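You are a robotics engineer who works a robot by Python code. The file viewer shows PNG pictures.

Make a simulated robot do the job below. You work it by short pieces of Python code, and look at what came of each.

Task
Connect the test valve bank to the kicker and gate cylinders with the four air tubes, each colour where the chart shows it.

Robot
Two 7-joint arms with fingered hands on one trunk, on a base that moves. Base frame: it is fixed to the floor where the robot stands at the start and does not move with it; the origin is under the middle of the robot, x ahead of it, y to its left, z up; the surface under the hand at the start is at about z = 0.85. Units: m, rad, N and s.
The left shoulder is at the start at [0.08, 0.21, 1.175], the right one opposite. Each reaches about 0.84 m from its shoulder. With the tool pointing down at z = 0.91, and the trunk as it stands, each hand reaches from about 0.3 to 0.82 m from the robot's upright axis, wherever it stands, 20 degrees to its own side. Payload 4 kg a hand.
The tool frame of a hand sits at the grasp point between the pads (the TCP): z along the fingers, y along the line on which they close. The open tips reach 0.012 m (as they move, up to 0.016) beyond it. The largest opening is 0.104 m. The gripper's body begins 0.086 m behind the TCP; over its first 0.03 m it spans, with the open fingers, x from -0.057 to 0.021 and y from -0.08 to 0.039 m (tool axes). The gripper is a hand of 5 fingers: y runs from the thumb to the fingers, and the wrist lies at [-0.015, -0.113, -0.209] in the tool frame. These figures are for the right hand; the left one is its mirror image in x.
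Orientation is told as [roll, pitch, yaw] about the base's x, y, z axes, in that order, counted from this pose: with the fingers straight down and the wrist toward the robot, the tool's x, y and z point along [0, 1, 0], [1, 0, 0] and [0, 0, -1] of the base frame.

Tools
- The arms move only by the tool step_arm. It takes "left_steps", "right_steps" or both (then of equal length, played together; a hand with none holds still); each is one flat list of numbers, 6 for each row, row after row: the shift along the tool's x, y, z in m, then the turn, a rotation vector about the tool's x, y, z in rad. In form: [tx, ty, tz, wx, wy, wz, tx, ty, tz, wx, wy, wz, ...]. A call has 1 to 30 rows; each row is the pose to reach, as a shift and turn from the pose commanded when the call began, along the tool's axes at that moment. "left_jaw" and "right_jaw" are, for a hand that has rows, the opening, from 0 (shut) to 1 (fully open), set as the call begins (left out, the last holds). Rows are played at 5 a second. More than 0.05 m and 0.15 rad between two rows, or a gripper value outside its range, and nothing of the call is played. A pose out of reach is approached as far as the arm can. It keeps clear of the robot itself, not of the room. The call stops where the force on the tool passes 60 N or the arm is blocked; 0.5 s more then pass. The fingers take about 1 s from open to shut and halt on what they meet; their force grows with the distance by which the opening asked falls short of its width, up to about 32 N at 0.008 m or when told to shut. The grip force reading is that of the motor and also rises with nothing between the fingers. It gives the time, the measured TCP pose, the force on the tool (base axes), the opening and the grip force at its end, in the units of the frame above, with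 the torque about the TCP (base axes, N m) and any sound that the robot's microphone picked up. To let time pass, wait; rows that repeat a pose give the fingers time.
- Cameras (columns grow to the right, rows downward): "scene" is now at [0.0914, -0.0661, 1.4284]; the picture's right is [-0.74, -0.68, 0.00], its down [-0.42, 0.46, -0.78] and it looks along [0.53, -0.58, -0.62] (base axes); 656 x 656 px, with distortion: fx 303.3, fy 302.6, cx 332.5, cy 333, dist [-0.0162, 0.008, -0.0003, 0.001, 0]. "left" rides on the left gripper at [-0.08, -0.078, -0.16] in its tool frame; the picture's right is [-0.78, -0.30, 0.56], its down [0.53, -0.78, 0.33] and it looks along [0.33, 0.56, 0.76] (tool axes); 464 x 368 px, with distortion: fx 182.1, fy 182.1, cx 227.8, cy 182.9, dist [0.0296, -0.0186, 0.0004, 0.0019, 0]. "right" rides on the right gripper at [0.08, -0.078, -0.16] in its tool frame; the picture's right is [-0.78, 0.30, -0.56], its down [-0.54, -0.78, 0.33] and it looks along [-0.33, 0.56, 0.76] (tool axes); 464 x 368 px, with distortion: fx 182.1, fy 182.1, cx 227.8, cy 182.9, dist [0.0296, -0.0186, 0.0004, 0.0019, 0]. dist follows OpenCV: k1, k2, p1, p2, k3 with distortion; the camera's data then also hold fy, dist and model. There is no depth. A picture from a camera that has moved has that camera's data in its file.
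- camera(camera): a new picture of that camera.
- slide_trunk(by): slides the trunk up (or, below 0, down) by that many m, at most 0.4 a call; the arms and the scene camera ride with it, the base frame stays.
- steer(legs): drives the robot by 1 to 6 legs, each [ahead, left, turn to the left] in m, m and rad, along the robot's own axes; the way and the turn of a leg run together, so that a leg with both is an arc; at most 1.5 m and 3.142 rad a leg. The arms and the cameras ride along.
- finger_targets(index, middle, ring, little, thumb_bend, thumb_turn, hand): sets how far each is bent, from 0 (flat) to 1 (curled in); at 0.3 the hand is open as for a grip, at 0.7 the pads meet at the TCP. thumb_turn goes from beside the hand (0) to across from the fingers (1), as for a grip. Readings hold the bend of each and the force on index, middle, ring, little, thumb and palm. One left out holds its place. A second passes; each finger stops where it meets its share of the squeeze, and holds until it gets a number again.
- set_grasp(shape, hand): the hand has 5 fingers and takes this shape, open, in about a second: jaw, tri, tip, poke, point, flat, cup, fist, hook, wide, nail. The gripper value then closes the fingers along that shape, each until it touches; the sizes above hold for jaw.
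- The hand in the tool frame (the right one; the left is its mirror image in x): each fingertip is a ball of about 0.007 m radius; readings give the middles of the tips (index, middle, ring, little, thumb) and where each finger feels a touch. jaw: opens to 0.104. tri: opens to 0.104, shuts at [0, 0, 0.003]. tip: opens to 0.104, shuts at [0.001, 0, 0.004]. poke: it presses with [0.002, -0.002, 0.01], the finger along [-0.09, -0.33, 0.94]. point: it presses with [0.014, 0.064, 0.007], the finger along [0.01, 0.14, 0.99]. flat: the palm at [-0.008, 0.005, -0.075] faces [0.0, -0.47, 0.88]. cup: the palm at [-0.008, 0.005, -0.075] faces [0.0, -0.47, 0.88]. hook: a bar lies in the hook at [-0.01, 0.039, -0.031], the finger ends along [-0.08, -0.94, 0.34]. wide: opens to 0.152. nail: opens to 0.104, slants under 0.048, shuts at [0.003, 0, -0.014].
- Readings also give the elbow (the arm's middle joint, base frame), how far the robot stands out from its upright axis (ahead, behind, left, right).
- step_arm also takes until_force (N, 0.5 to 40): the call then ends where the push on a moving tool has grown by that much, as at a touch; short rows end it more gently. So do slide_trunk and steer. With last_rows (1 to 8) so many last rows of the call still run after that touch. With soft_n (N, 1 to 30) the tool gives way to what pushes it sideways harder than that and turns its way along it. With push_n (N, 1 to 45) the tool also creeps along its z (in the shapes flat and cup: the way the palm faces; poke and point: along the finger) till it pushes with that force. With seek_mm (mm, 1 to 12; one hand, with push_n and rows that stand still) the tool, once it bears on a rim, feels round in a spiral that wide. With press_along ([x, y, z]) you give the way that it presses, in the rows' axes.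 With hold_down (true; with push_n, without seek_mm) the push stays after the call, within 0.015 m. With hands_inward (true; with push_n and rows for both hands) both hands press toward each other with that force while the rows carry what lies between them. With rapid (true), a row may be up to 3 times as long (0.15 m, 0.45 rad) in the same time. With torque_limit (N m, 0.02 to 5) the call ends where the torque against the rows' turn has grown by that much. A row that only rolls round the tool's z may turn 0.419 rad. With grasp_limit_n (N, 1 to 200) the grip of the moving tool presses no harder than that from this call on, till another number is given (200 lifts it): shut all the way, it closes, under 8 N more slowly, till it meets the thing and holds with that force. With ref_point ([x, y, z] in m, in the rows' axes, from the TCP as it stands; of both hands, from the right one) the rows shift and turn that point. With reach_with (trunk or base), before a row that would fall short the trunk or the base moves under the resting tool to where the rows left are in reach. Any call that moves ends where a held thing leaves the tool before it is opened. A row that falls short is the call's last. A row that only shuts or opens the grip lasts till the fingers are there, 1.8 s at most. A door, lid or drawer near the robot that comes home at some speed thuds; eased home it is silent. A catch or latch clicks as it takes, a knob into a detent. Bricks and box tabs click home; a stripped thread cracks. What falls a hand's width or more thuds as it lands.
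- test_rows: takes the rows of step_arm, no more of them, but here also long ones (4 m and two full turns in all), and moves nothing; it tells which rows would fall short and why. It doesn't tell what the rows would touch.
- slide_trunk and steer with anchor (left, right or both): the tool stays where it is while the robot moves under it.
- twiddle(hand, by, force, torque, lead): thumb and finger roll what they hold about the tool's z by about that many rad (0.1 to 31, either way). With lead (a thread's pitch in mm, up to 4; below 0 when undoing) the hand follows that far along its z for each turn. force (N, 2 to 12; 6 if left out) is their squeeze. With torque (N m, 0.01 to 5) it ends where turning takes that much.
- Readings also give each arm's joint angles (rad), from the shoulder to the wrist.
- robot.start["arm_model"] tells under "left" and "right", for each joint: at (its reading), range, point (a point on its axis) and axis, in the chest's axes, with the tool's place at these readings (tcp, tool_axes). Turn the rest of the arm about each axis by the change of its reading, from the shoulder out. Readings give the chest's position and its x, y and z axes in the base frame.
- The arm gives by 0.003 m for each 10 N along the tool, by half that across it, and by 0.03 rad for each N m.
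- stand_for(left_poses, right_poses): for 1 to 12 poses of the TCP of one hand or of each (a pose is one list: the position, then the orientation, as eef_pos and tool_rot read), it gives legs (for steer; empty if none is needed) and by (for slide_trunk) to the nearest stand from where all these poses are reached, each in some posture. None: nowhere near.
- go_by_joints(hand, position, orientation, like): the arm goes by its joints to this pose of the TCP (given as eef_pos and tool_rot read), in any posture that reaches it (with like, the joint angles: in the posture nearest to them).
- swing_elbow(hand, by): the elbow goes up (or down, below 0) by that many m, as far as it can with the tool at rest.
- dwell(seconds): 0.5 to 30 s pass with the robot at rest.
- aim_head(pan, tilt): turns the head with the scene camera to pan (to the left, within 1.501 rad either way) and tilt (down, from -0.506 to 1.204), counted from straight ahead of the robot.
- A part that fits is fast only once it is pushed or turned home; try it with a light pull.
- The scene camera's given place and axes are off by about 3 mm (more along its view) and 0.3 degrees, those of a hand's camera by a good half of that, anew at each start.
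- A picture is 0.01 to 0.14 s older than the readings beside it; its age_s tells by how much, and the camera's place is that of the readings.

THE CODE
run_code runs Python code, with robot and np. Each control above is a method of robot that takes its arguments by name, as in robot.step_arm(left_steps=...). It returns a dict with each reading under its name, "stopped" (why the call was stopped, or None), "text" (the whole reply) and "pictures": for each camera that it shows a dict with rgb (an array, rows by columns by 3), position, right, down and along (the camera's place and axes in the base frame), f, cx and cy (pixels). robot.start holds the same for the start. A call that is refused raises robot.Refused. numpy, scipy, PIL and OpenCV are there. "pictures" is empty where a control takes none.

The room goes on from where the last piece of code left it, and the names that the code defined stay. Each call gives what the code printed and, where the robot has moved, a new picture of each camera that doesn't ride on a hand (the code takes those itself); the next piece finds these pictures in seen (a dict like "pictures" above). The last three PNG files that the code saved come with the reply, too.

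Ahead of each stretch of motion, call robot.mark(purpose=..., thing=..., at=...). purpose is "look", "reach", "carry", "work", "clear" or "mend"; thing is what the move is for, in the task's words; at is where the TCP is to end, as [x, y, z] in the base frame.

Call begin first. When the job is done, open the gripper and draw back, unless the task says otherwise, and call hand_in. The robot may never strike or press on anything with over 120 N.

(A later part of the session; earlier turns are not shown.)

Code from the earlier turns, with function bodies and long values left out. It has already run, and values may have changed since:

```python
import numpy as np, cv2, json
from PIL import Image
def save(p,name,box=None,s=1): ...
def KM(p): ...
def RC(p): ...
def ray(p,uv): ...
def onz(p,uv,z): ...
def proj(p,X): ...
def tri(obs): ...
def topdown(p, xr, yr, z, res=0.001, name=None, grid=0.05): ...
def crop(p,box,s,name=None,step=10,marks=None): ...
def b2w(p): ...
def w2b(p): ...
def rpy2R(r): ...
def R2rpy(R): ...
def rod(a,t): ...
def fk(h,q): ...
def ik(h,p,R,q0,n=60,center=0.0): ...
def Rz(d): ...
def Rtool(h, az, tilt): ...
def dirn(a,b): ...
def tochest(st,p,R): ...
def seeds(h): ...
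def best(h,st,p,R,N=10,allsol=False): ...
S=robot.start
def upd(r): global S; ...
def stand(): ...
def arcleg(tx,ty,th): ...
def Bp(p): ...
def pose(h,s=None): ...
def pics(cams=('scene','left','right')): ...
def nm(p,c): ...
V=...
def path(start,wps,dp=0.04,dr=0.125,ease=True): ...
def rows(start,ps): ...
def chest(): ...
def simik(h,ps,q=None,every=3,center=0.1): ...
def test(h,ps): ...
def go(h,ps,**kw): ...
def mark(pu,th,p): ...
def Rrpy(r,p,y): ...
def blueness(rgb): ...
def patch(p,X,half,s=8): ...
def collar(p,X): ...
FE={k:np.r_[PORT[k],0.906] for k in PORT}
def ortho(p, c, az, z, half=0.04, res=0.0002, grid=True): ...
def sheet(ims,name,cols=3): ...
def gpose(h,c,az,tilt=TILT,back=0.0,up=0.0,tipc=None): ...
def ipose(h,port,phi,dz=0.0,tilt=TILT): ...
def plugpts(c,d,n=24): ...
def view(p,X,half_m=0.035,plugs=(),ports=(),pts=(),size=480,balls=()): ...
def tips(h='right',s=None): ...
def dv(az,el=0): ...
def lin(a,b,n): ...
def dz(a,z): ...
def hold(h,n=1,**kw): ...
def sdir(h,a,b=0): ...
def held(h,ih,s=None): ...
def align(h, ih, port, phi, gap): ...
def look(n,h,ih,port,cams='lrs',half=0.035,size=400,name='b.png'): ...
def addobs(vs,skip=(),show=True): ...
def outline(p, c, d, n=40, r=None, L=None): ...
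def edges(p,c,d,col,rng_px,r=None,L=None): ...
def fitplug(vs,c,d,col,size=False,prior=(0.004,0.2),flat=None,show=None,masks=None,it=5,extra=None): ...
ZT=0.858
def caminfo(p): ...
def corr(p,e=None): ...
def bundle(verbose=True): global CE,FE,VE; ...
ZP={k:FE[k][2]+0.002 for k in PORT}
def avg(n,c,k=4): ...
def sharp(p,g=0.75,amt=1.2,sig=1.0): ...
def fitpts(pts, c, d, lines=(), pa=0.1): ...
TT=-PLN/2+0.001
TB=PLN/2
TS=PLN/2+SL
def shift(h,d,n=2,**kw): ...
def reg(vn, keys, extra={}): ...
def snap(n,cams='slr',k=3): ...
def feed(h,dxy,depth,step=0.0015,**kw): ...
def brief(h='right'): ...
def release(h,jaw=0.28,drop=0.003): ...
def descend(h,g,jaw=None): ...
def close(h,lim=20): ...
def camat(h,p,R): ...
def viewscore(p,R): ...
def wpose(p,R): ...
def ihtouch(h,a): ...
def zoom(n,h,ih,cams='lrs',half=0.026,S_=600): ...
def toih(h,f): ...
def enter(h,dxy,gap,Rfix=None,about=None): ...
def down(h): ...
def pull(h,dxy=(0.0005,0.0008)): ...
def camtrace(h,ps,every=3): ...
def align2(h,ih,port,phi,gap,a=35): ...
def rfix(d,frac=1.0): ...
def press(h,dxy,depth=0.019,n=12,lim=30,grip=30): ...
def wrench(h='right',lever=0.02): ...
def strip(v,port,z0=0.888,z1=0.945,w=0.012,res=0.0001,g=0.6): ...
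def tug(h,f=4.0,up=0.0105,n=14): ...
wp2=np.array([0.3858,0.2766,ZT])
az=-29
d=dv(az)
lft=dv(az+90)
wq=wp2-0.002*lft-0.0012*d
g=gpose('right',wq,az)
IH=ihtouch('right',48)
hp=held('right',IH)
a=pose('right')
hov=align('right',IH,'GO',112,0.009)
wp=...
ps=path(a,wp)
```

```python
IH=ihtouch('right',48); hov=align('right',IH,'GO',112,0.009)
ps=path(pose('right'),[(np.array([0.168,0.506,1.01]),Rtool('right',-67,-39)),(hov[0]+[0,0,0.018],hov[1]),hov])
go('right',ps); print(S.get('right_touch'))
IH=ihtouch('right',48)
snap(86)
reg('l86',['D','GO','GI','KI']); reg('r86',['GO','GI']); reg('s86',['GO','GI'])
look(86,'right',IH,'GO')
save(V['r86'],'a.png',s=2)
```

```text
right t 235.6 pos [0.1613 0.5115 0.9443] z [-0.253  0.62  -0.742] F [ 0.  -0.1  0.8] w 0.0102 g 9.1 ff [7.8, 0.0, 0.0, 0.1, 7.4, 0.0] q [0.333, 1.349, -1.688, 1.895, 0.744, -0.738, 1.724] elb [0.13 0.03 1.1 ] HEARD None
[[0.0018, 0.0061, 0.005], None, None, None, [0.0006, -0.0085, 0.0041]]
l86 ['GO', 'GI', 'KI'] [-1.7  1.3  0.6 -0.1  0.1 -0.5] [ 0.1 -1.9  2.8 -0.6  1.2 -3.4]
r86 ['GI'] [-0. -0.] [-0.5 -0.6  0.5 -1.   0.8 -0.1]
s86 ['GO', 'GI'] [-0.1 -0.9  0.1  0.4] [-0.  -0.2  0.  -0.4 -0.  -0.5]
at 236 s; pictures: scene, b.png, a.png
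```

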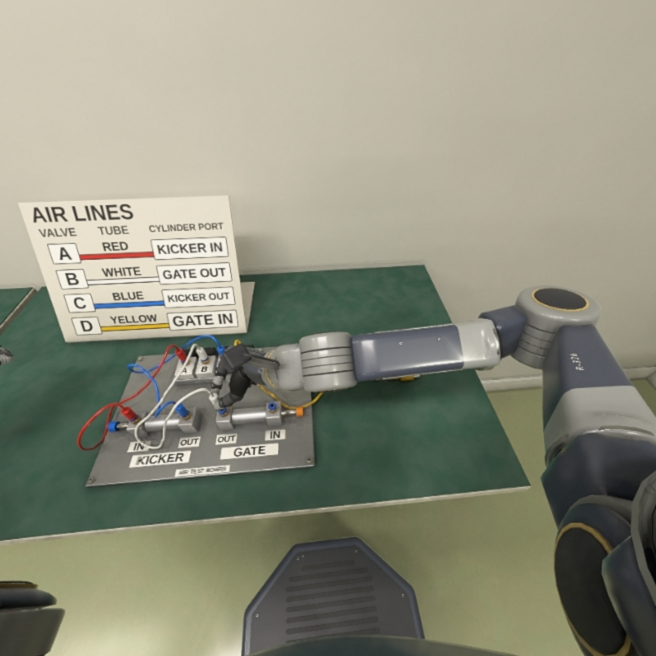

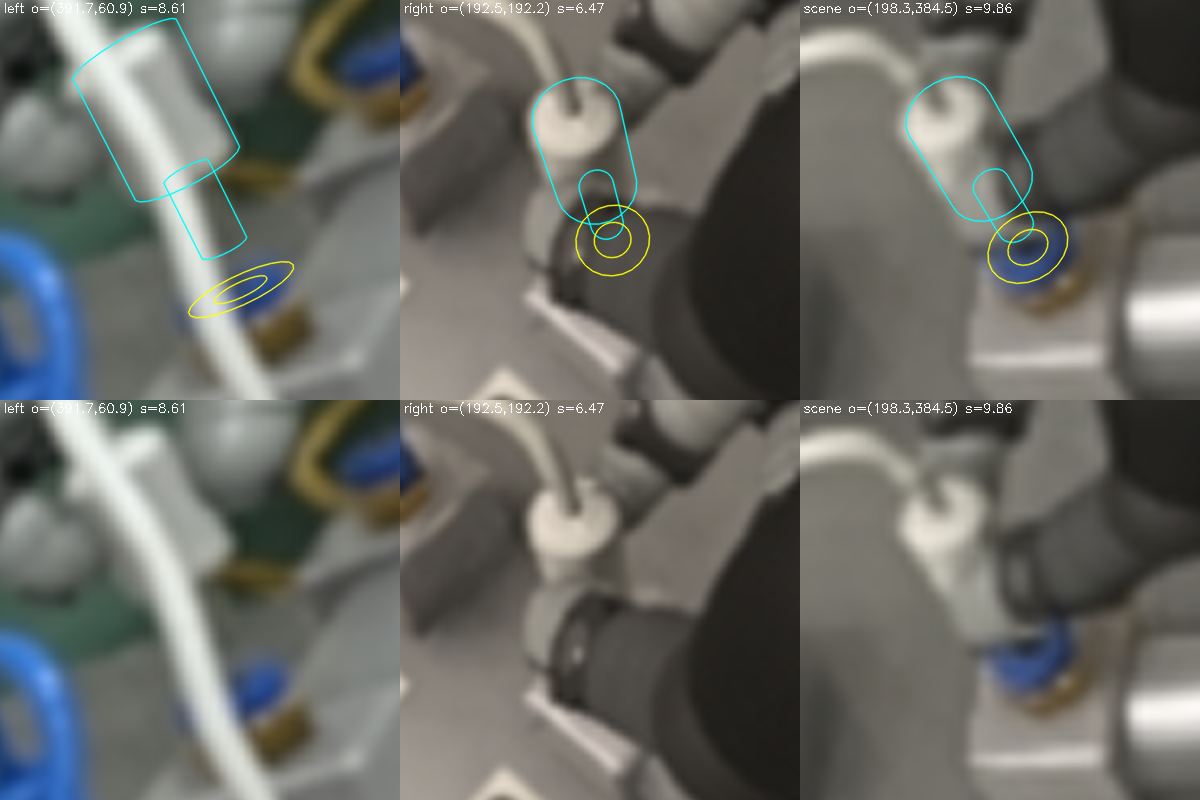

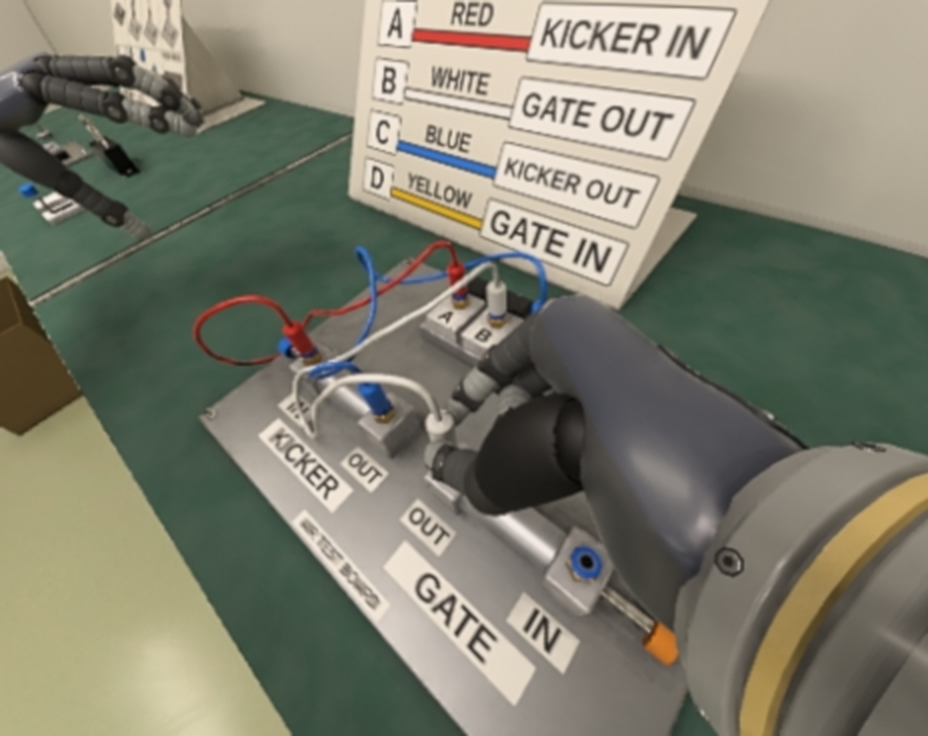

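```python
V['l86']['ve']=V['l81']['ve']*0.5+V['l79']['ve']*0.5
V['s86']['ve']=V['s81']['ve']
zoom(86,'right',IH,'lrs',half=0.03)
for c in 'lrs': print(c,proj(corr(V[c+'86']),np.r_[FE['GO'][:2],ZP['GO']])[0].round(1), proj(corr(V[c+'86']),FE['GI'])[0].round(1), collar(corr(V[c+'86']),FE['GI']))
```

```text
l pred top [405.9  67.7] bottom [412.8  81.2] tip [417.2  89.9]
r pred top [219.9 210.6] bottom [222.8 220.9] tip [224.5 226.7]
s pred top [213.5 395.9] bottom [217.6 402.8] tip [220.1 407.1]
l [419.1  94.8] [437.9  67.1] (array([437.98004552,  66.83796004]), array([[[76, 85, 78],
        [70, 79, 73],
        [65, 75, 69],
        ...,
        [37, 51, 41],
        [37, 51, 41],
        [37, 51, 41]],

       [[76, 85, 79],
        [69, 79, 73],
        [65, 76, 69],
        ...,
        [37, 51, 41],
        [37, 51, 41],
        [37, 51, 41]],

       [[76, 85, 79],
        [70, 79, 73],
        [65, 76, 69],
        ...,
        [37, 51, 41],
        [37, 51, 41],
        [37, 51, 41]],

       ...,

       [[42, 53, 45],
        [45, 55, 47],
        [48, 58, 50],
        ...,
        [87, 89, 90],
        [87, 89, 90],
        [88, 90, 90]],

       [[43, 54, 46],
        [47, 57, 50],
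        [50, 60, 53],
        ...,
        [87, 89, 90],
        [87, 89, 90],
        [87, 90, 90]],

       [[45, 55, 48],
        [49, 58, 51],
        [53, 62, 55],
        ...,
        [87, 89, 90],
        [87, 89, 90],
        [88, 90, 91]]], shape=(110, 110, 3), dtype=uint8))
r [225.4 229.2] [292.7 280.9] (array([292.67856753, 280.85655209]), array([[[115, 109, 102],
        [115, 109, 102],
        [114, 109, 102],
        ...,
        [ 63,  62,  57],
        [ 63,  62,  57],
        [ 63,  62,  57]],

       [[115, 109, 102],
        [115, 109, 102],
        [115, 109, 102],
        ...,
        [ 63,  62,  57],
        [ 63,  62,  57],
        [ 63,  62,  56]],

       [[115, 109, 101],
        [115, 109, 101],
        [115, 109, 101],
        ...,
        [ 62,  61,  57],
        [ 63,  62,  56],
        [ 62,  61,  56]],

       ...,

       [[112, 107, 101],
        [113, 108, 101],
        [114, 108, 101],
        ...,
        [111, 103,  92],
        [ 98,  92,  81],
        [ 89,  82,  73]],

       [[113, 108, 102],
        [114, 108, 102],
        [114, 108, 102],
        ...,
        [121, 113, 101],
        [110, 103,  92],
        [101,  94,  83]],

       [[114, 109, 103],
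        [115, 109, 103],
        [115, 109, 103],
        ...,
        [127, 119, 106],
        [119, 111,  99],
        [111, 103,  92]]], shape=(110, 110, 3), dtype=uint8))
s [221.3 409.2] [271.7 405.7] (array([271.70511055, 405.63096688]), array([[[113, 111, 102],
        [113, 111, 102],
        [113, 111, 102],
        ...,
        [102, 100,  90],
        [102,  99,  89],
        [101,  98,  88]],

       [[113, 111, 102],
        [113, 111, 102],
        [113, 111, 102],
        ...,
        [103, 100,  90],
        [103, 100,  90],
        [101,  99,  89]],

       [[113, 112, 102],
        [113, 111, 102],
        [113, 111, 102],
        ...,
        [104, 101,  91],
        [103, 100,  90],
        [102,  99,  89]],

       ...,

       [[207, 205, 201],
        [205, 203, 199],
        [204, 203, 198],
        ...,
        [ 66,  63,  54],
        [ 65,  62,  53],
        [ 64,  60,  52]],

       [[199, 197, 193],
        [198, 196, 192],
        [197, 195, 191],
        ...,
        [ 65,  61,  52],
        [ 63,  60,  51],
        [ 62,  59,  50]],

       [[194, 191, 188],
        [192, 190, 186],
        [191, 189, 185],
        ...,
        [ 64,  60,  52],
        [ 63,  59,  51],
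        [ 62,  58,  50]]], shape=(110, 110, 3), dtype=uint8))
at 236 s; pictures: a.png, b.png, c.png
```

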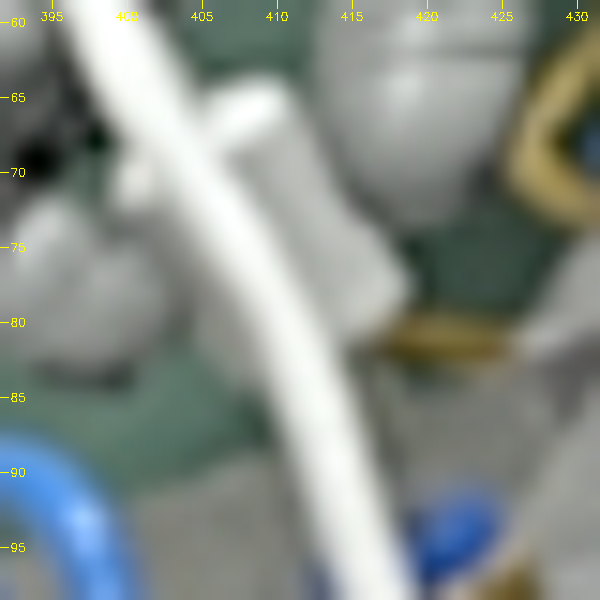

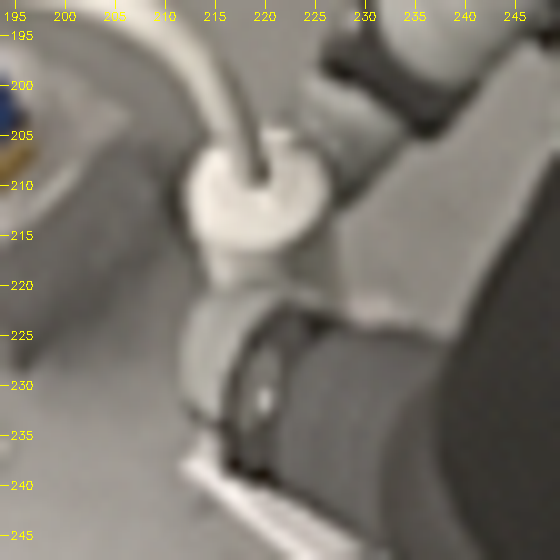

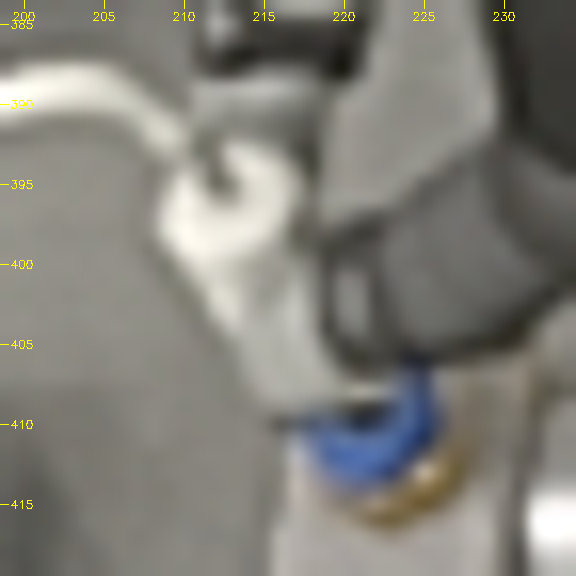

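```python
hp=held('right',IH)
f=fitpts([('l86',TT,(404.9,67.8)),('l86',TB,(412.3,80.7)),('r86',TT,(219.3,210.6)),('s86',TT,(212.9,396.2))],*hp,lines=[('r86',(221.0,219.5)),('s86',(216.4,402.0))],pa=0.07)
tip=f[0]+f[1]*TS; print(hp,f,tip[:2]-FE['GO'][:2],tip[2]-ZP['GO'])
IH2=toih('right',f); print(IH2)
look(86,'right',IH2,'GO')
```

```text
res [ 0.7 -0.3  0.4  0.4 -0.  -0.6  0.  -0.4  0.4 -0.2]
(array([0.15866195, 0.51467492, 0.94172784]), array([-2.21477068e-03,  1.40269853e-04, -9.99997538e-01])) (array([0.15839281, 0.51567944, 0.94240718]), array([-0.01970927,  0.02654034, -0.99945343])) [-0.00117349  0.00143072] 0.009209825799920579
(array([ 0.00242154, -0.00107358,  0.00473673]), array([-0.64572916, -0.00630117,  0.76354053]))
at 236 s; pictures: b.png
```

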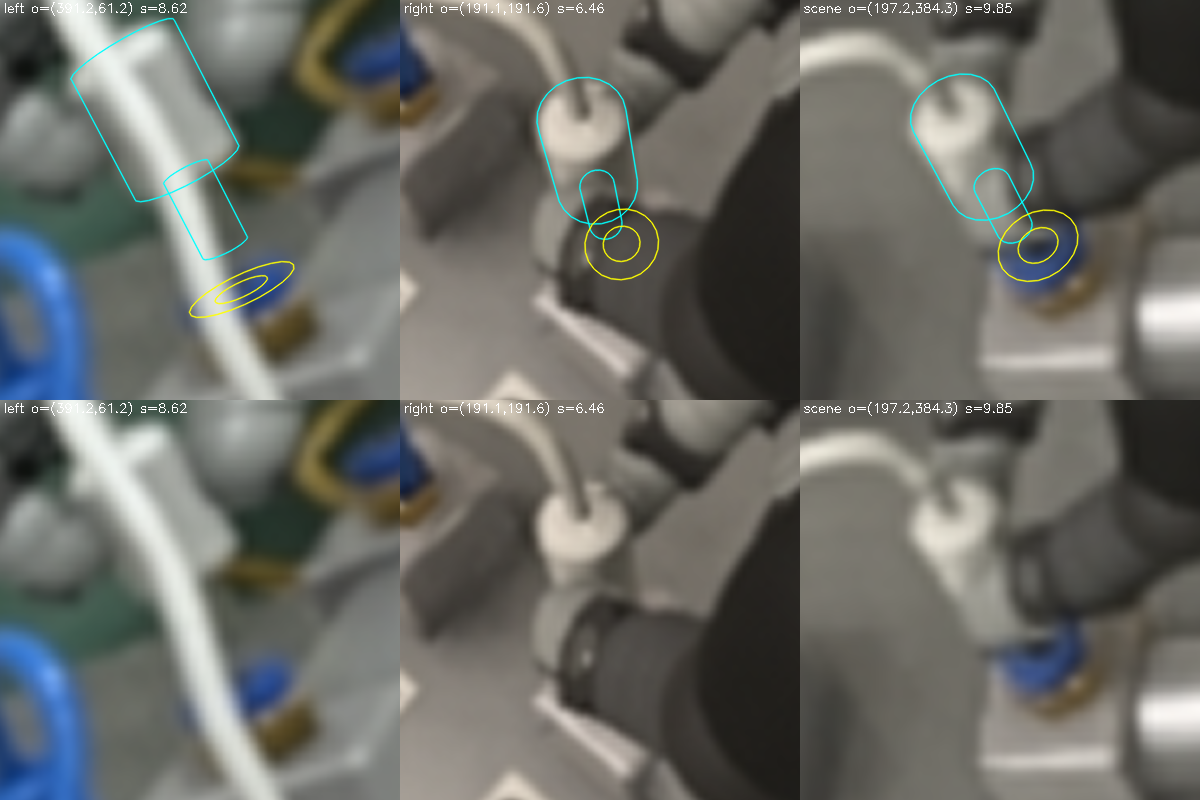

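```python
mark('work','white tube plug into GATE OUT',pose('right')[0]+[0.001,-0.001,-0.025])
ih_=enter('right',np.array([0.0009,-0.0009]),0.0092,Rfix=rfix(f[1],0.5),about=tip)
wrench()
snap(87); V['l87']['ve']=V['l86']['ve']; V['s87']['ve']=V['s86']['ve']; look(87,'right',IH2,'GO')
```

```text
STOPPED: stopped in row 12 (right hand): the force on the tool changed by as much as was asked; the commanded pose now lies on the row's line, as far along as the tool got
right t 238.7 pos [0.1635 0.5132 0.9308] z [-0.24   0.609 -0.756] F [-0.4  0.5 -0.9] w 0.0098 g 16.1 ff [13.3, 0.0, 0.0, 0.0, 13.2, 0.0] q [0.323, 1.316, -1.705, 1.876, 0.7, -0.744, 1.717] elb [0.13 0.03 1.09] HEARD None
sunk 0.0135 in hole 0.0043 [[0.0018, 0.0056, 0.0035], None, None, None, [0.0005, -0.0083, 0.0033]]
F [-0.4  0.5 -0.9] T [-0.001 -0.022  0.   ] M grip [-0.    -0.021  0.   ] M hole [-0.01  -0.029  0.   ]
at 239 s; pictures: scene, b.png
```

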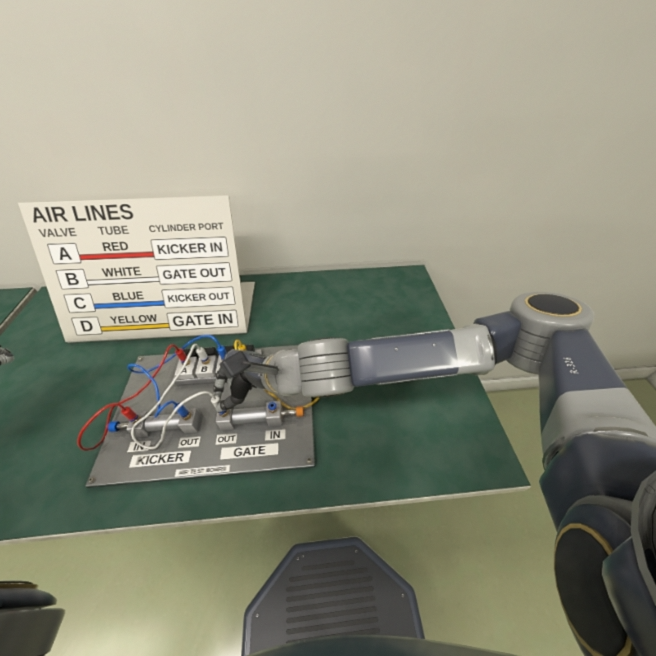

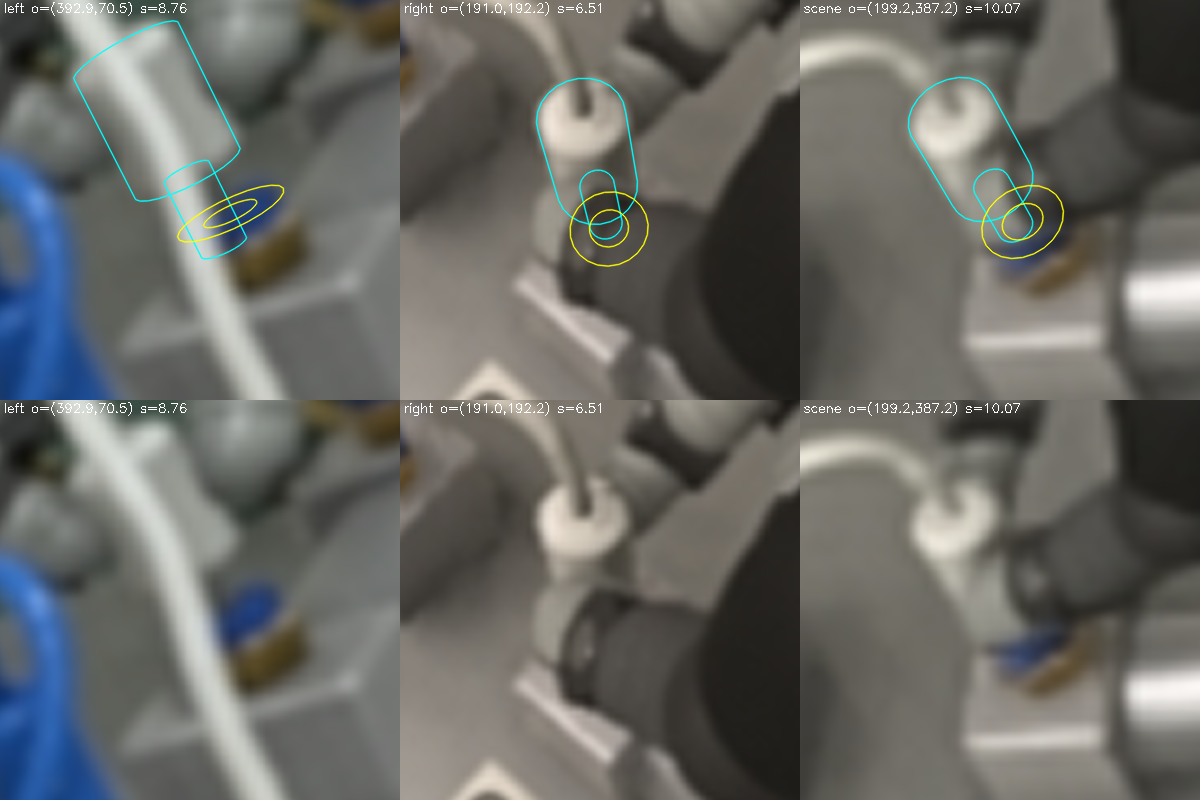

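```python
r=press('right',(-0.0015,-0.0018),depth=0.0195)
wrench(); print(r.get('heard'))
```

```text
right t 241.4 pos [0.1608 0.5098 0.9196] z [-0.237  0.62  -0.748] F [ 0.8 -1.3 15.5] w 0.0076 g 29.9 ff [29.9, 0.0, 0.0, 0.0, 29.1, 0.1] q [0.342, 1.265, -1.726, 1.871, 0.642, -0.721, 1.712] elb [0.13 0.03 1.07] HEARD snap
sunk 0.0112 [[0.0022, 0.0067, 0.0032], None, None, None, [0.0018, -0.0058, 0.0025]]
F [ 0.8 -1.3 15.5] T [ 0.083 -0.041  0.03 ] M grip [ 0.032 -0.053  0.031] M hole [ 0.058 -0.038  0.031]
snap
at 241 s; pictures: scene
```

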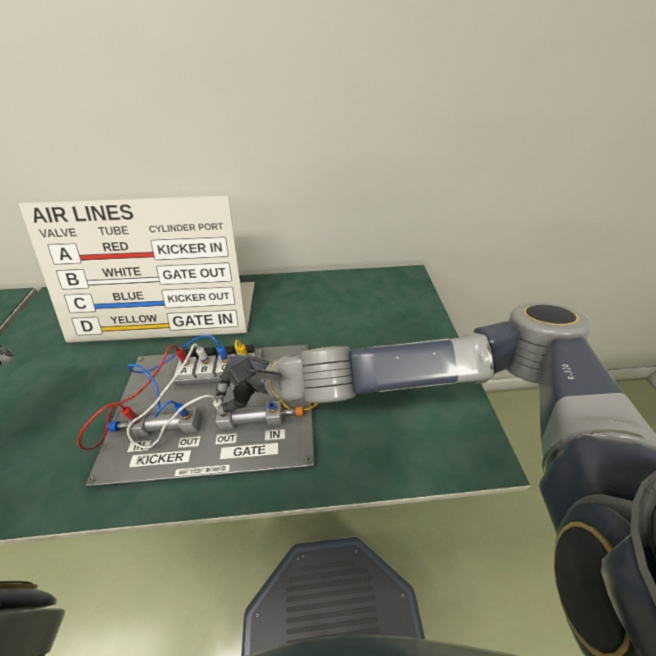

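```python
z0=pose('right')[0][2]
shift('right',(0.0008,0.0010,0.0124),4); wrench(); print('rose',pose('right')[0][2]-z0)
snap(88); V['l88']['ve']=V['l86']['ve']; V['s88']['ve']=V['s86']['ve']
Image.fromarray(np.hstack([strip('l88',k) for k in ['GO','KO','KI']]+[strip('s88',k) for k in ['GO','KO','KI']])).save('a.png')
sheet([ortho(V[v],(0.2235,0.155),-90,ZT,half=0.04,res=0.0002) for v in ['s81','s82','s85']],'b.png',3)
```

```text
right t 242.5 pos [0.1617 0.5121 0.9216] z [-0.241  0.607 -0.757] F [-2.  -1.7 -4.7] w 0.007 g 30.3 ff [24.5, 0.0, 0.0, 0.0, 26.1, 0.1] q [0.33, 1.283, -1.714, 1.871, 0.675, -0.744, 1.707] elb [0.13 0.03 1.08] HEARD None
F [-2.  -1.7 -4.7] T [-0.004  0.009 -0.02 ] M grip [ 0.01   0.013 -0.028] M hole [ 0.045 -0.026 -0.028]
rose 0.0020000000000000018
at 242 s; pictures: scene, a.png, b.png
```

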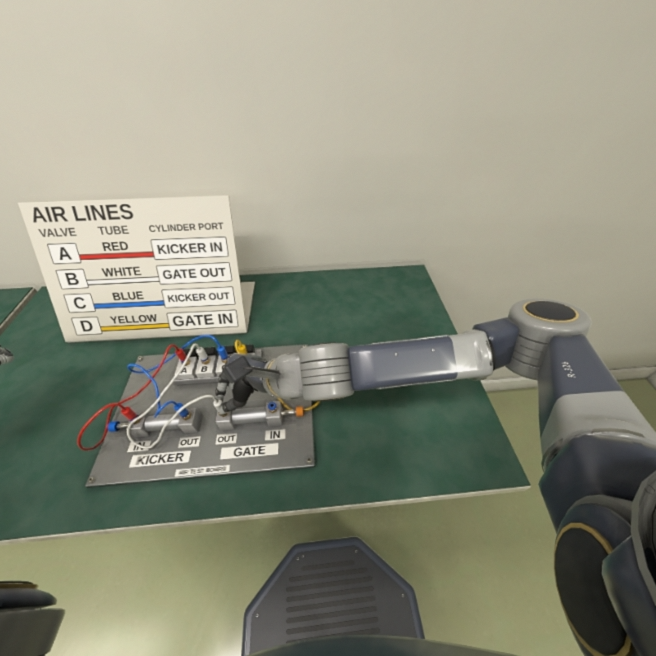

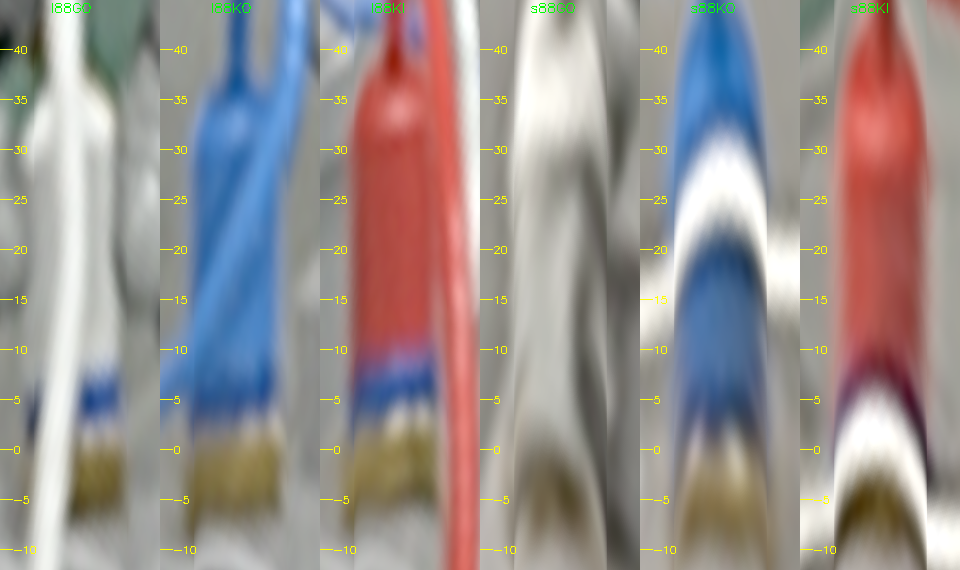

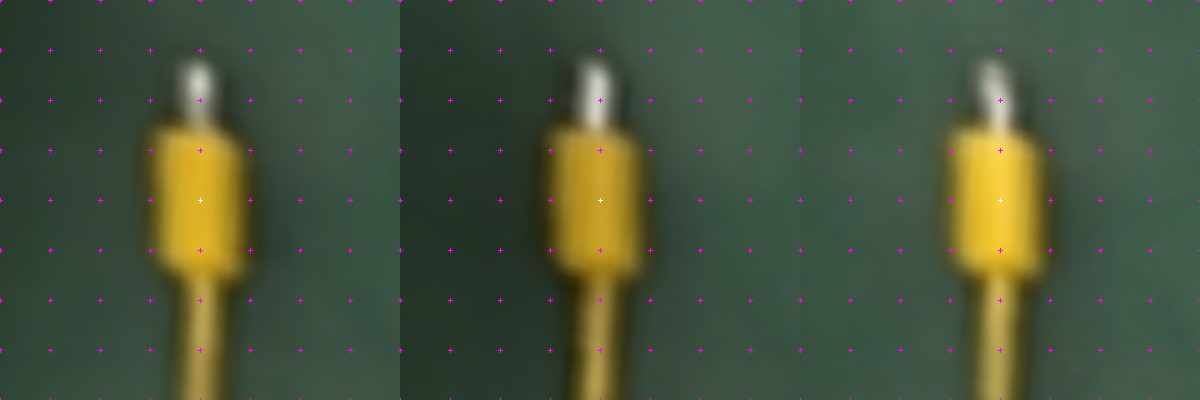

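```python
y1=np.array([0.2241,0.1553,ZT]); az=-88.5
pre=gpose('right',y1,az,back=0.015,up=0.02); g=gpose('right',y1,az)
a=pose('right')
w1=(a[0]-0.035*a[1][:,2]+[0,0,0.002],a[1])
w2_=(np.array([0.18,0.42,0.99]),Rtool('right',-72,-24))
w3=(np.array([0.21,0.26,0.98]),Rtool('right',-82,18))
ps=path(a,[w1,w2_,w3,pre])
print(len(ps)); q=simik('right',ps,every=2); camtrace('right',ps,2)
q=simik('right',lin(pre,g,3),q=q,every=1); camtrace('right',[g],1)
print(robot.test_rows(right_steps=rows(a,ps+lin(pre,dz(g,-0.003),3)))['text'])
print([j['range'] for j in robot.start['arm_model']['right']['joints']] if 'joints' in robot.start['arm_model']['right'] else robot.start['arm_model']['right'])
```

```text
15
0 err 0.0000 mg 0.67 [ 0.38  1.27 -1.66  1.89  0.76 -0.77  1.6 ] elb [0.12 0.02 1.08] wr [0.12 0.32 1.09]
2 err 0.0000 mg 0.56 [ 0.45  1.42 -1.49  2.    0.96 -1.05  1.49] elb [ 0.12 -0.    1.11] wr [0.11 0.3  1.16]
4 err 0.0000 mg 0.51 [ 0.48  1.53 -1.44  2.05  1.04 -1.29  1.44] elb [ 0.12 -0.01  1.15] wr [0.1  0.29 1.19]
6 err 0.0000 mg 0.50 [ 0.49  1.64 -1.46  2.06  1.08 -1.45  1.39] elb [ 0.12 -0.01  1.18] wr [0.09 0.29 1.2 ]
8 err 0.0000 mg 0.42 [ 0.48  1.73 -1.53  2.07  1.07 -1.59  1.37] elb [ 0.12 -0.01  1.21] wr [0.09 0.29 1.19]
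10 err 0.0000 mg 0.30 [ 0.44  1.79 -1.66  2.05  1.04 -1.7   1.35] elb [0.12 0.   1.23] wr [0.09 0.3  1.17]
12 err 0.0000 mg 0.23 [ 0.34  1.75 -1.91  1.99  0.93 -1.78  1.39] elb [0.13 0.03 1.22] wr [0.1  0.31 1.11]
14 err 0.0000 mg 0.18 [ 0.25  1.65 -2.12  1.89  0.84 -1.83  1.44] elb [0.15 0.06 1.2 ] wr [0.11 0.31 1.04]
cam [(0.11, 0.43, 1.11), (0.11, 0.41, 1.16), (0.1, 0.4, 1.17), (0.11, 0.39, 1.15), (0.11, 0.38, 1.13), (0.12, 0.37, 1.09), (0.13, 0.35, 1.01), (0.14, 0.34, 0.94), (0.14, 0.34, 0.94)]
0 err 0.0000 mg 0.19 [ 0.25  1.63 -2.15  1.88  0.82 -1.81  1.45] elb [0.15 0.06 1.19] wr [0.11 0.31 1.03]
1 err 0.0000 mg 0.21 [ 0.26  1.61 -2.17  1.87  0.79 -1.8   1.46] elb [0.15 0.05 1.19] wr [0.11 0.3  1.02]
2 err 0.0000 mg 0.22 [ 0.26  1.59 -2.19  1.86  0.77 -1.79  1.47] elb [0.15 0.05 1.18] wr [0.11 0.3  1.01]
cam [(0.14, 0.33, 0.91), (0.14, 0.33, 0.91)]
every row is in reach
right fingertips at the last pose, as now bent (base frame): [[0.493, -0.395, 0.855], [0.535, -0.399, 0.904], [0.53, -0.395, 0.921], [0.526, -0.391, 0.932], [0.501, -0.376, 0.857]]
{'at': [1.46869, 1.24145, -0.47892, 1.75632, 1.29957, -2.01324, -0.06842], 'range': [[-1.8675, 1.8675], [-1.15192, 2.16421], [-2.56563, 2.56563], [0.03491, 2.56563], [-2.86234, 2.86234], [-2.00713, 2.00713], [-3.00197, 3.00197]], 'point': [[0.0773, -0.2076, 0.0707], [0.0775, -0.2077, 0.0007], [0.0862, -0.2925, -0.0283], [0.0969, -0.4855, -0.1126], [0.1373, -0.4718, -0.0243], [0.2311, -0.4839, 0.1565], [0.2734, -0.4841, 0.1007]], 'axis': [[0.0021, -0.002, -1.0], [-0.9948, -0.1019, -0.0019], [0.0971, -0.9419, -0.3214], [-0.8686, -0.2378, 0.4347], [0.4596, -0.0592, 0.8861], [-0.0544, -0.9978, -0.0385], [0.6043, -0.0022, -0.7967]], 'slides': [False, False, False, False, False, False, False], 'tcp': [0.3452, -0.4695, -0.0524],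 'tool_axes': [[-0.0001, 1.0, -0.0029], [1.0, 0.0001, 0.0032], [0.0032, -0.0029, -1.0]]}
at 242 s; pictures: scene
```

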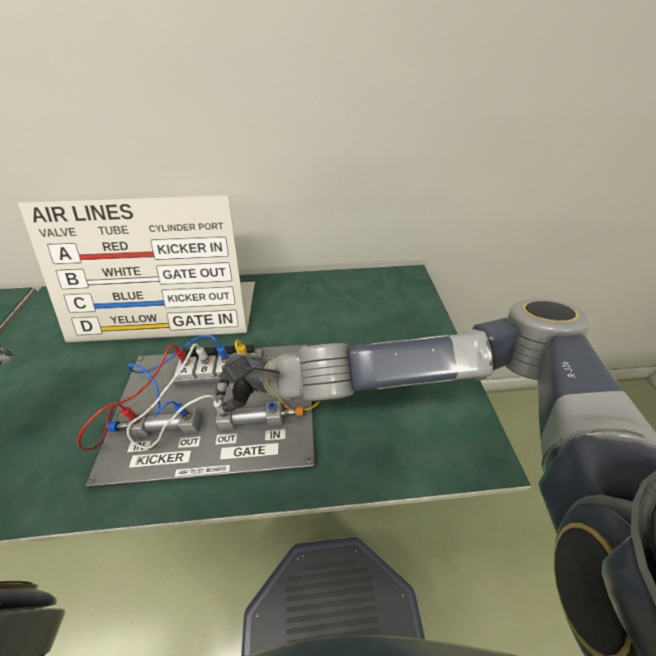

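```python
az=-87.5
pre=gpose('right',y1,az,back=0.012,up=0.02)
a=pose('right')
mark('clear','white tube plug in GATE OUT',a[0]-0.035*a[1][:,2])
release('right',0.26,0.002)
a=pose('right')
mark('reach','yellow tube plug',pre[0])
w1=(a[0]-0.035*a[1][:,2]+[0,0,0.002],a[1])
ps=path(a,[w1,w2_,w3,pre])
go('right',ps)
snap(89)
d=dv(az)
sheet([view(V['r89'],y1,0.035,plugs=[(y1,d)],size=500),view(V['r89'],y1,0.035,size=500),ortho(V['r89'],y1,az,ZT,half=0.05,res=0.0002)],'a.png',3)
save(V['s89'],'b.png',box=(60,280,440,490),s=3); save(V['l89'],'c.png',box=(264,0,464,200),s=4)
```

```text
right t 243.5 pos [0.1641 0.5118 0.9209] z [-0.239  0.611 -0.755] F [-0.1  0.6  0.1] w 0.0277 g 0.0 ff [0.0, 0.1, 0.1, 0.0, 0.0, 0.0] q [0.33, 1.279, -1.714, 1.868, 0.672, -0.737, 1.703] elb [0.13 0.03 1.08] HEARD None
right t 247.1 pos [0.2232 0.1675 0.8897] z [ 0.029 -0.743 -0.668] F [-0.7 -0.1 -0.1] w 0.0279 g 0.1 ff [0.0, 0.0, 0.0, 0.0, 0.0, 0.0] q [0.187, 1.742, -2.215, 1.908, 0.925, -1.745, 1.511] elb [0.15 0.07 1.23] HEARD None
at 247 s; pictures: scene, a.png, b.png, c.png
```

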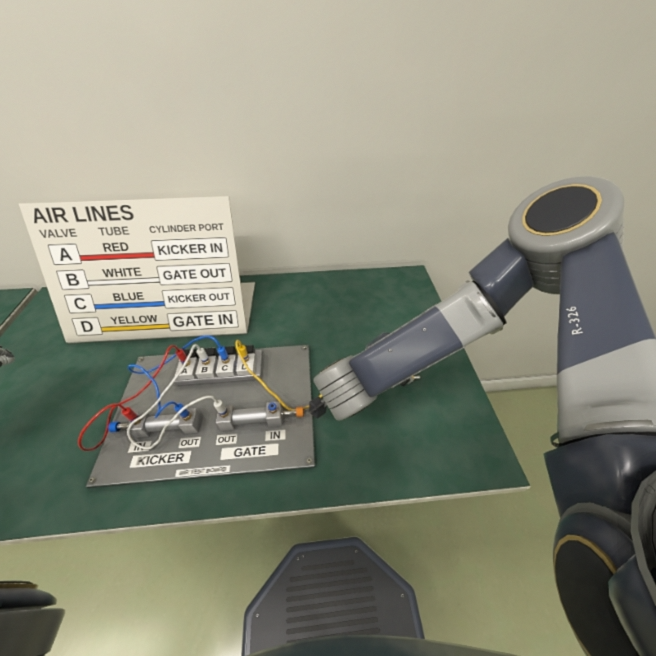

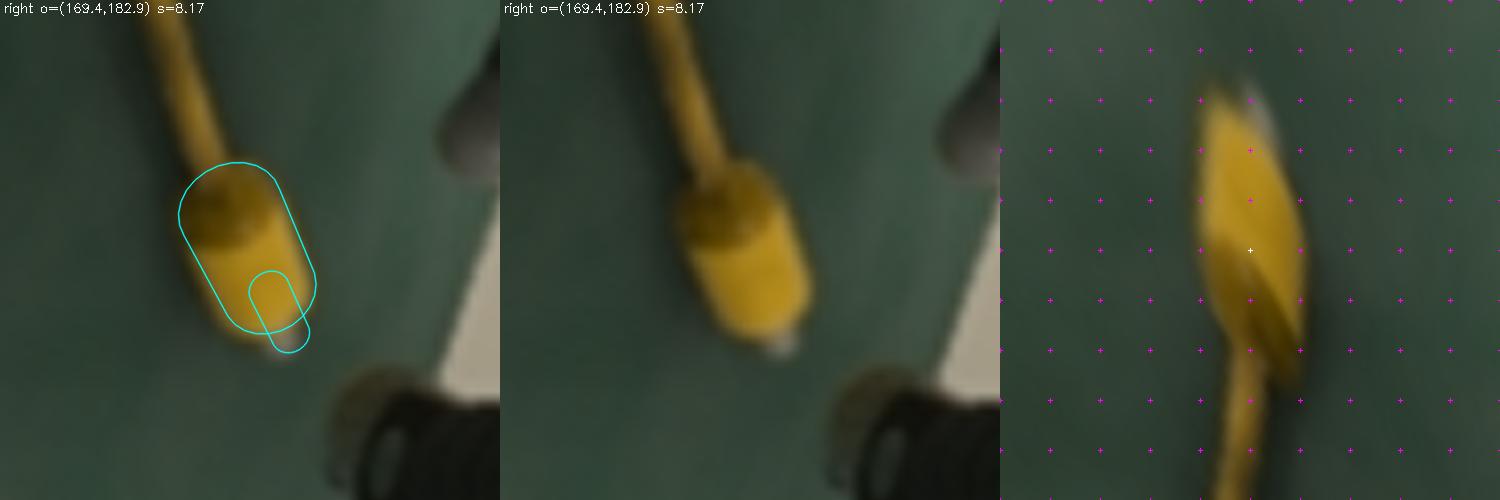

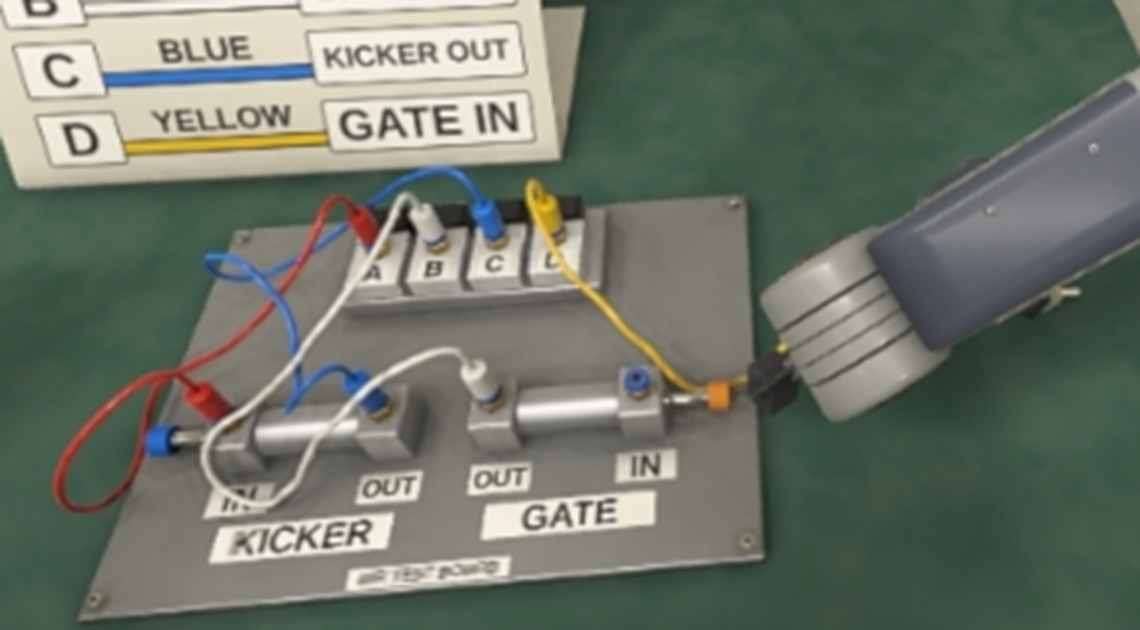

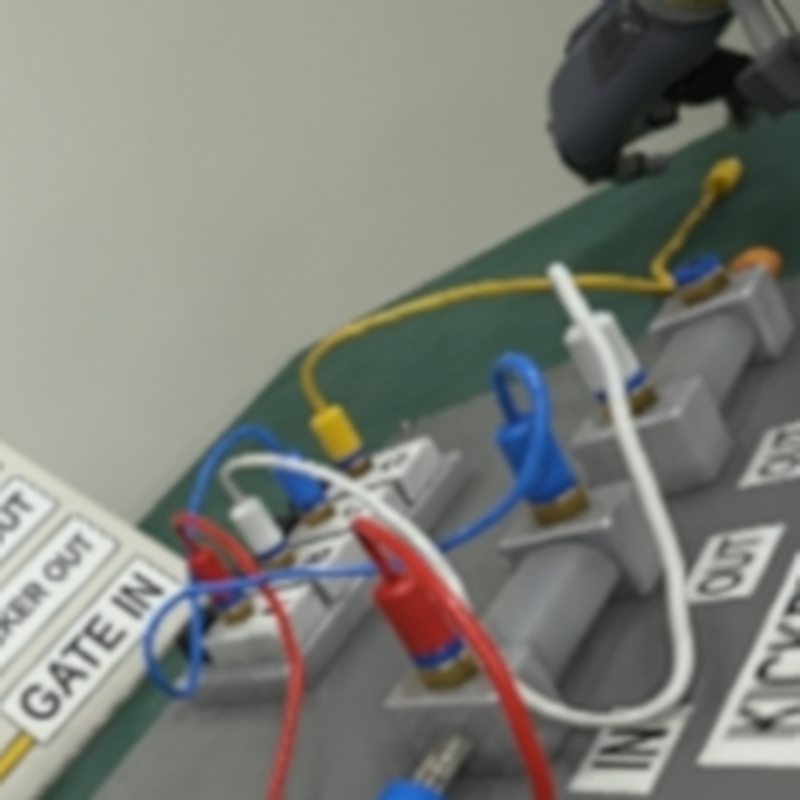

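```python
g=gpose('right',y1+[-0.0004,0,0],az)
mark('reach','yellow tube plug',g[0])
descend('right',g)
snap(90,'r')
sheet([view(V['r90'],y1,0.035,plugs=[(y1,d)],size=600,balls=tips('right')),view(V['r90'],y1,0.035,size=600)],'a.png',2)
```

```text
STOPPED: stopped in row 9 (right hand): the force on the tool changed by as much as was asked; the commanded pose now lies on the row's line, as far along as the tool got
right t 249.8 pos [0.2244 0.1563 0.8601] z [ 0.036 -0.744 -0.667] F [0.4 1.  2.1] w 0.0278 g 0.2 ff [1.2, 0.0, 0.0, 0.0, 0.5, 0.0] q [0.195, 1.669, -2.281, 1.881, 0.843, -1.716, 1.543] elb [0.15 0.07 1.2 ] HEARD None
[[0.2464 0.155  0.8573]
 [0.2033 0.1521 0.8576]] [[0.0033, 0.0231, 0.012], None, None, None, [0.0029, -0.0253, 0.0123]]
at 250 s; pictures: scene, a.png
```

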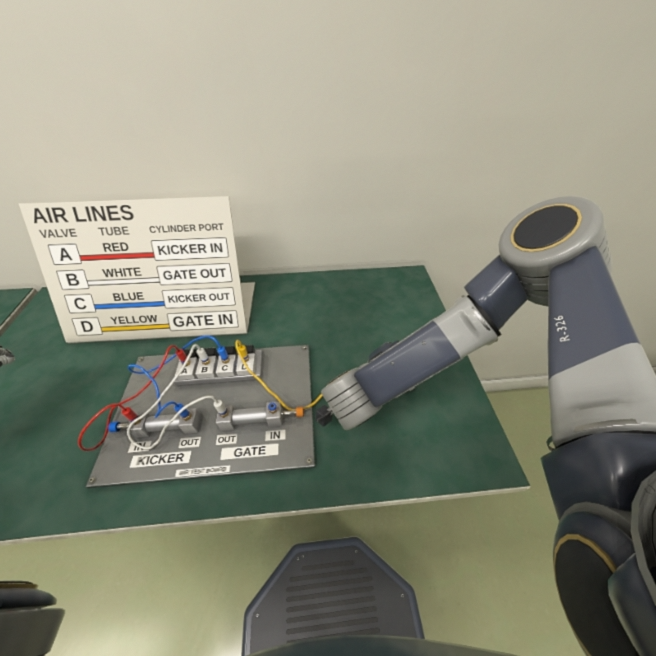

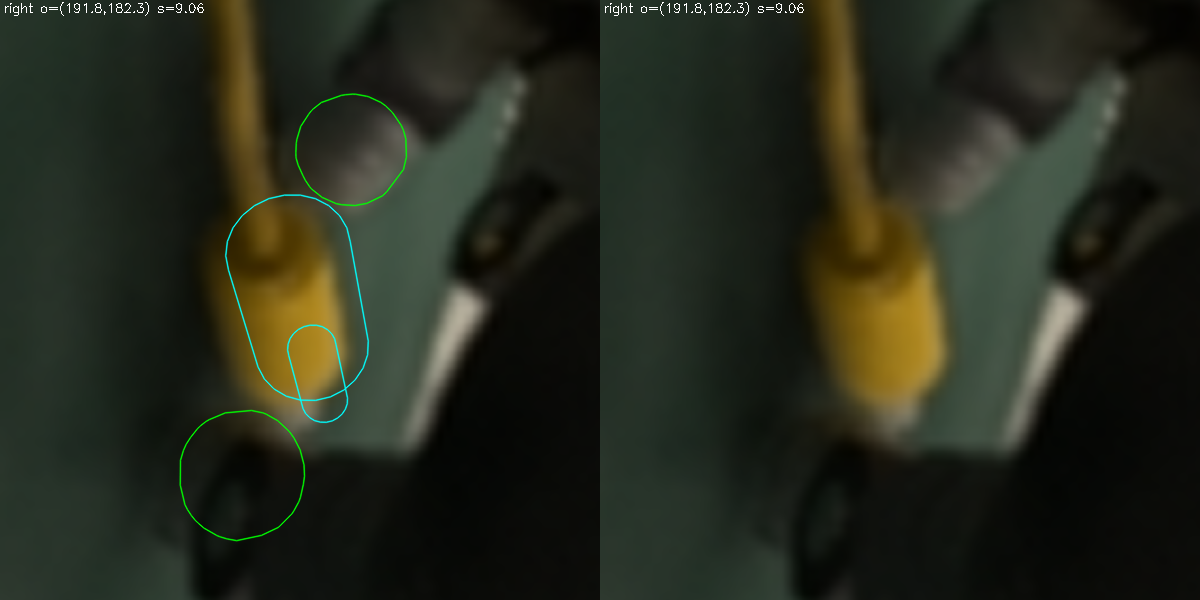

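```python
close('right')
IH=ihtouch('right',48); print(IH)
snap(91,'r')
hp=held('right',IH)
sheet([view(V['r91'],hp[0],0.035,plugs=[hp],size=600,balls=tips('right')),view(V['r91'],hp[0],0.035,size=600)],'a.png',2)
a=pose('right')
hov=align('right',IH,'GI',112,0.009); print(hov[0])
wp=[(a[0]+[0,0.004,0.035],a[1]),(np.array([0.22,0.24,0.98]),Rtool('right',-82,12)),(np.array([0.195,0.36,1.045]),Rtool('right',-74,-24)),(np.array([0.166,0.417,1.01]),Rtool('right',-69,-39)),(hov[0]+[0,0,0.018],hov[1]),hov]
ps=path(a,wp); print(len(ps)); q=simik('right',ps,every=3); camtrace('right',ps,2)
print(robot.test_rows(right_steps=rows(a,ps))['text'])
```

```text
right t 251.2 pos [0.2239 0.1575 0.861 ] z [ 0.035 -0.745 -0.666] F [ 1.  -0.6  2.6] w 0.0061 g 20.0 ff [18.5, 0.0, 0.0, 0.1, 15.7, 0.0] q [0.194, 1.669, -2.279, 1.881, 0.845, -1.717, 1.541] elb [0.15 0.07 1.2 ] HEARD None
[[0.0014, 0.0073, 0.0055], None, None, None, [0.0013, -0.0073, 0.0043]] [0.0012, 0.0101, 0.0045] [0.0004, -0.0114, 0.003]
(array([0.00135, 0.     , 0.0049 ]), array([-0.66913061,  0.        ,  0.74314483]))
[0.16023119 0.42285158 0.94495415]
16
0 err 0.0000 mg 0.24 [ 0.25  1.67 -2.19  1.91  0.83 -1.77  1.47] elb [0.15 0.06 1.2 ] wr [0.1  0.3  1.03]
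3 err 0.0000 mg 0.34 [ 0.51  1.76 -1.8   2.07  0.93 -1.66  1.33] elb [ 0.11 -0.01  1.22] wr [0.1  0.27 1.14]
6 err 0.0000 mg 0.45 [ 0.66  1.71 -1.5   2.09  1.07 -1.51  1.27] elb [ 0.09 -0.05  1.2 ] wr [0.11 0.25 1.2 ]
9 err 0.0000 mg 0.51 [ 0.68  1.61 -1.28  2.06  1.23 -1.38  1.24] elb [ 0.09 -0.06  1.17] wr [0.11 0.23 1.24]
12 err 0.0000 mg 0.48 [ 0.62  1.38 -1.3   2.08  1.15 -1.14  1.32] elb [ 0.09 -0.04  1.1 ] wr [0.11 0.24 1.2 ]
15 err 0.0000 mg 0.51 [ 0.73  1.04 -1.57  2.06  0.92 -0.88  1.19] elb [ 0.04 -0.04  1.01] wr [0.11 0.24 1.09]
cam [(0.14, 0.33, 0.93), (0.13, 0.33, 1.01), (0.13, 0.34, 1.08), (0.13, 0.34, 1.13), (0.12, 0.34, 1.19), (0.12, 0.35, 1.22), (0.11, 0.36, 1.21), (0.11, 0.35, 1.14), (0.11, 0.35, 1.12)]
every row is in reach
right fingertips at the last pose, as now bent (base frame): [[0.77, -0.441, 0.944], [0.728, -0.426, 0.976], [0.71, -0.423, 0.972], [0.697, -0.421, 0.968], [0.769, -0.419, 0.944]]
at 251 s; pictures: scene, a.png
```

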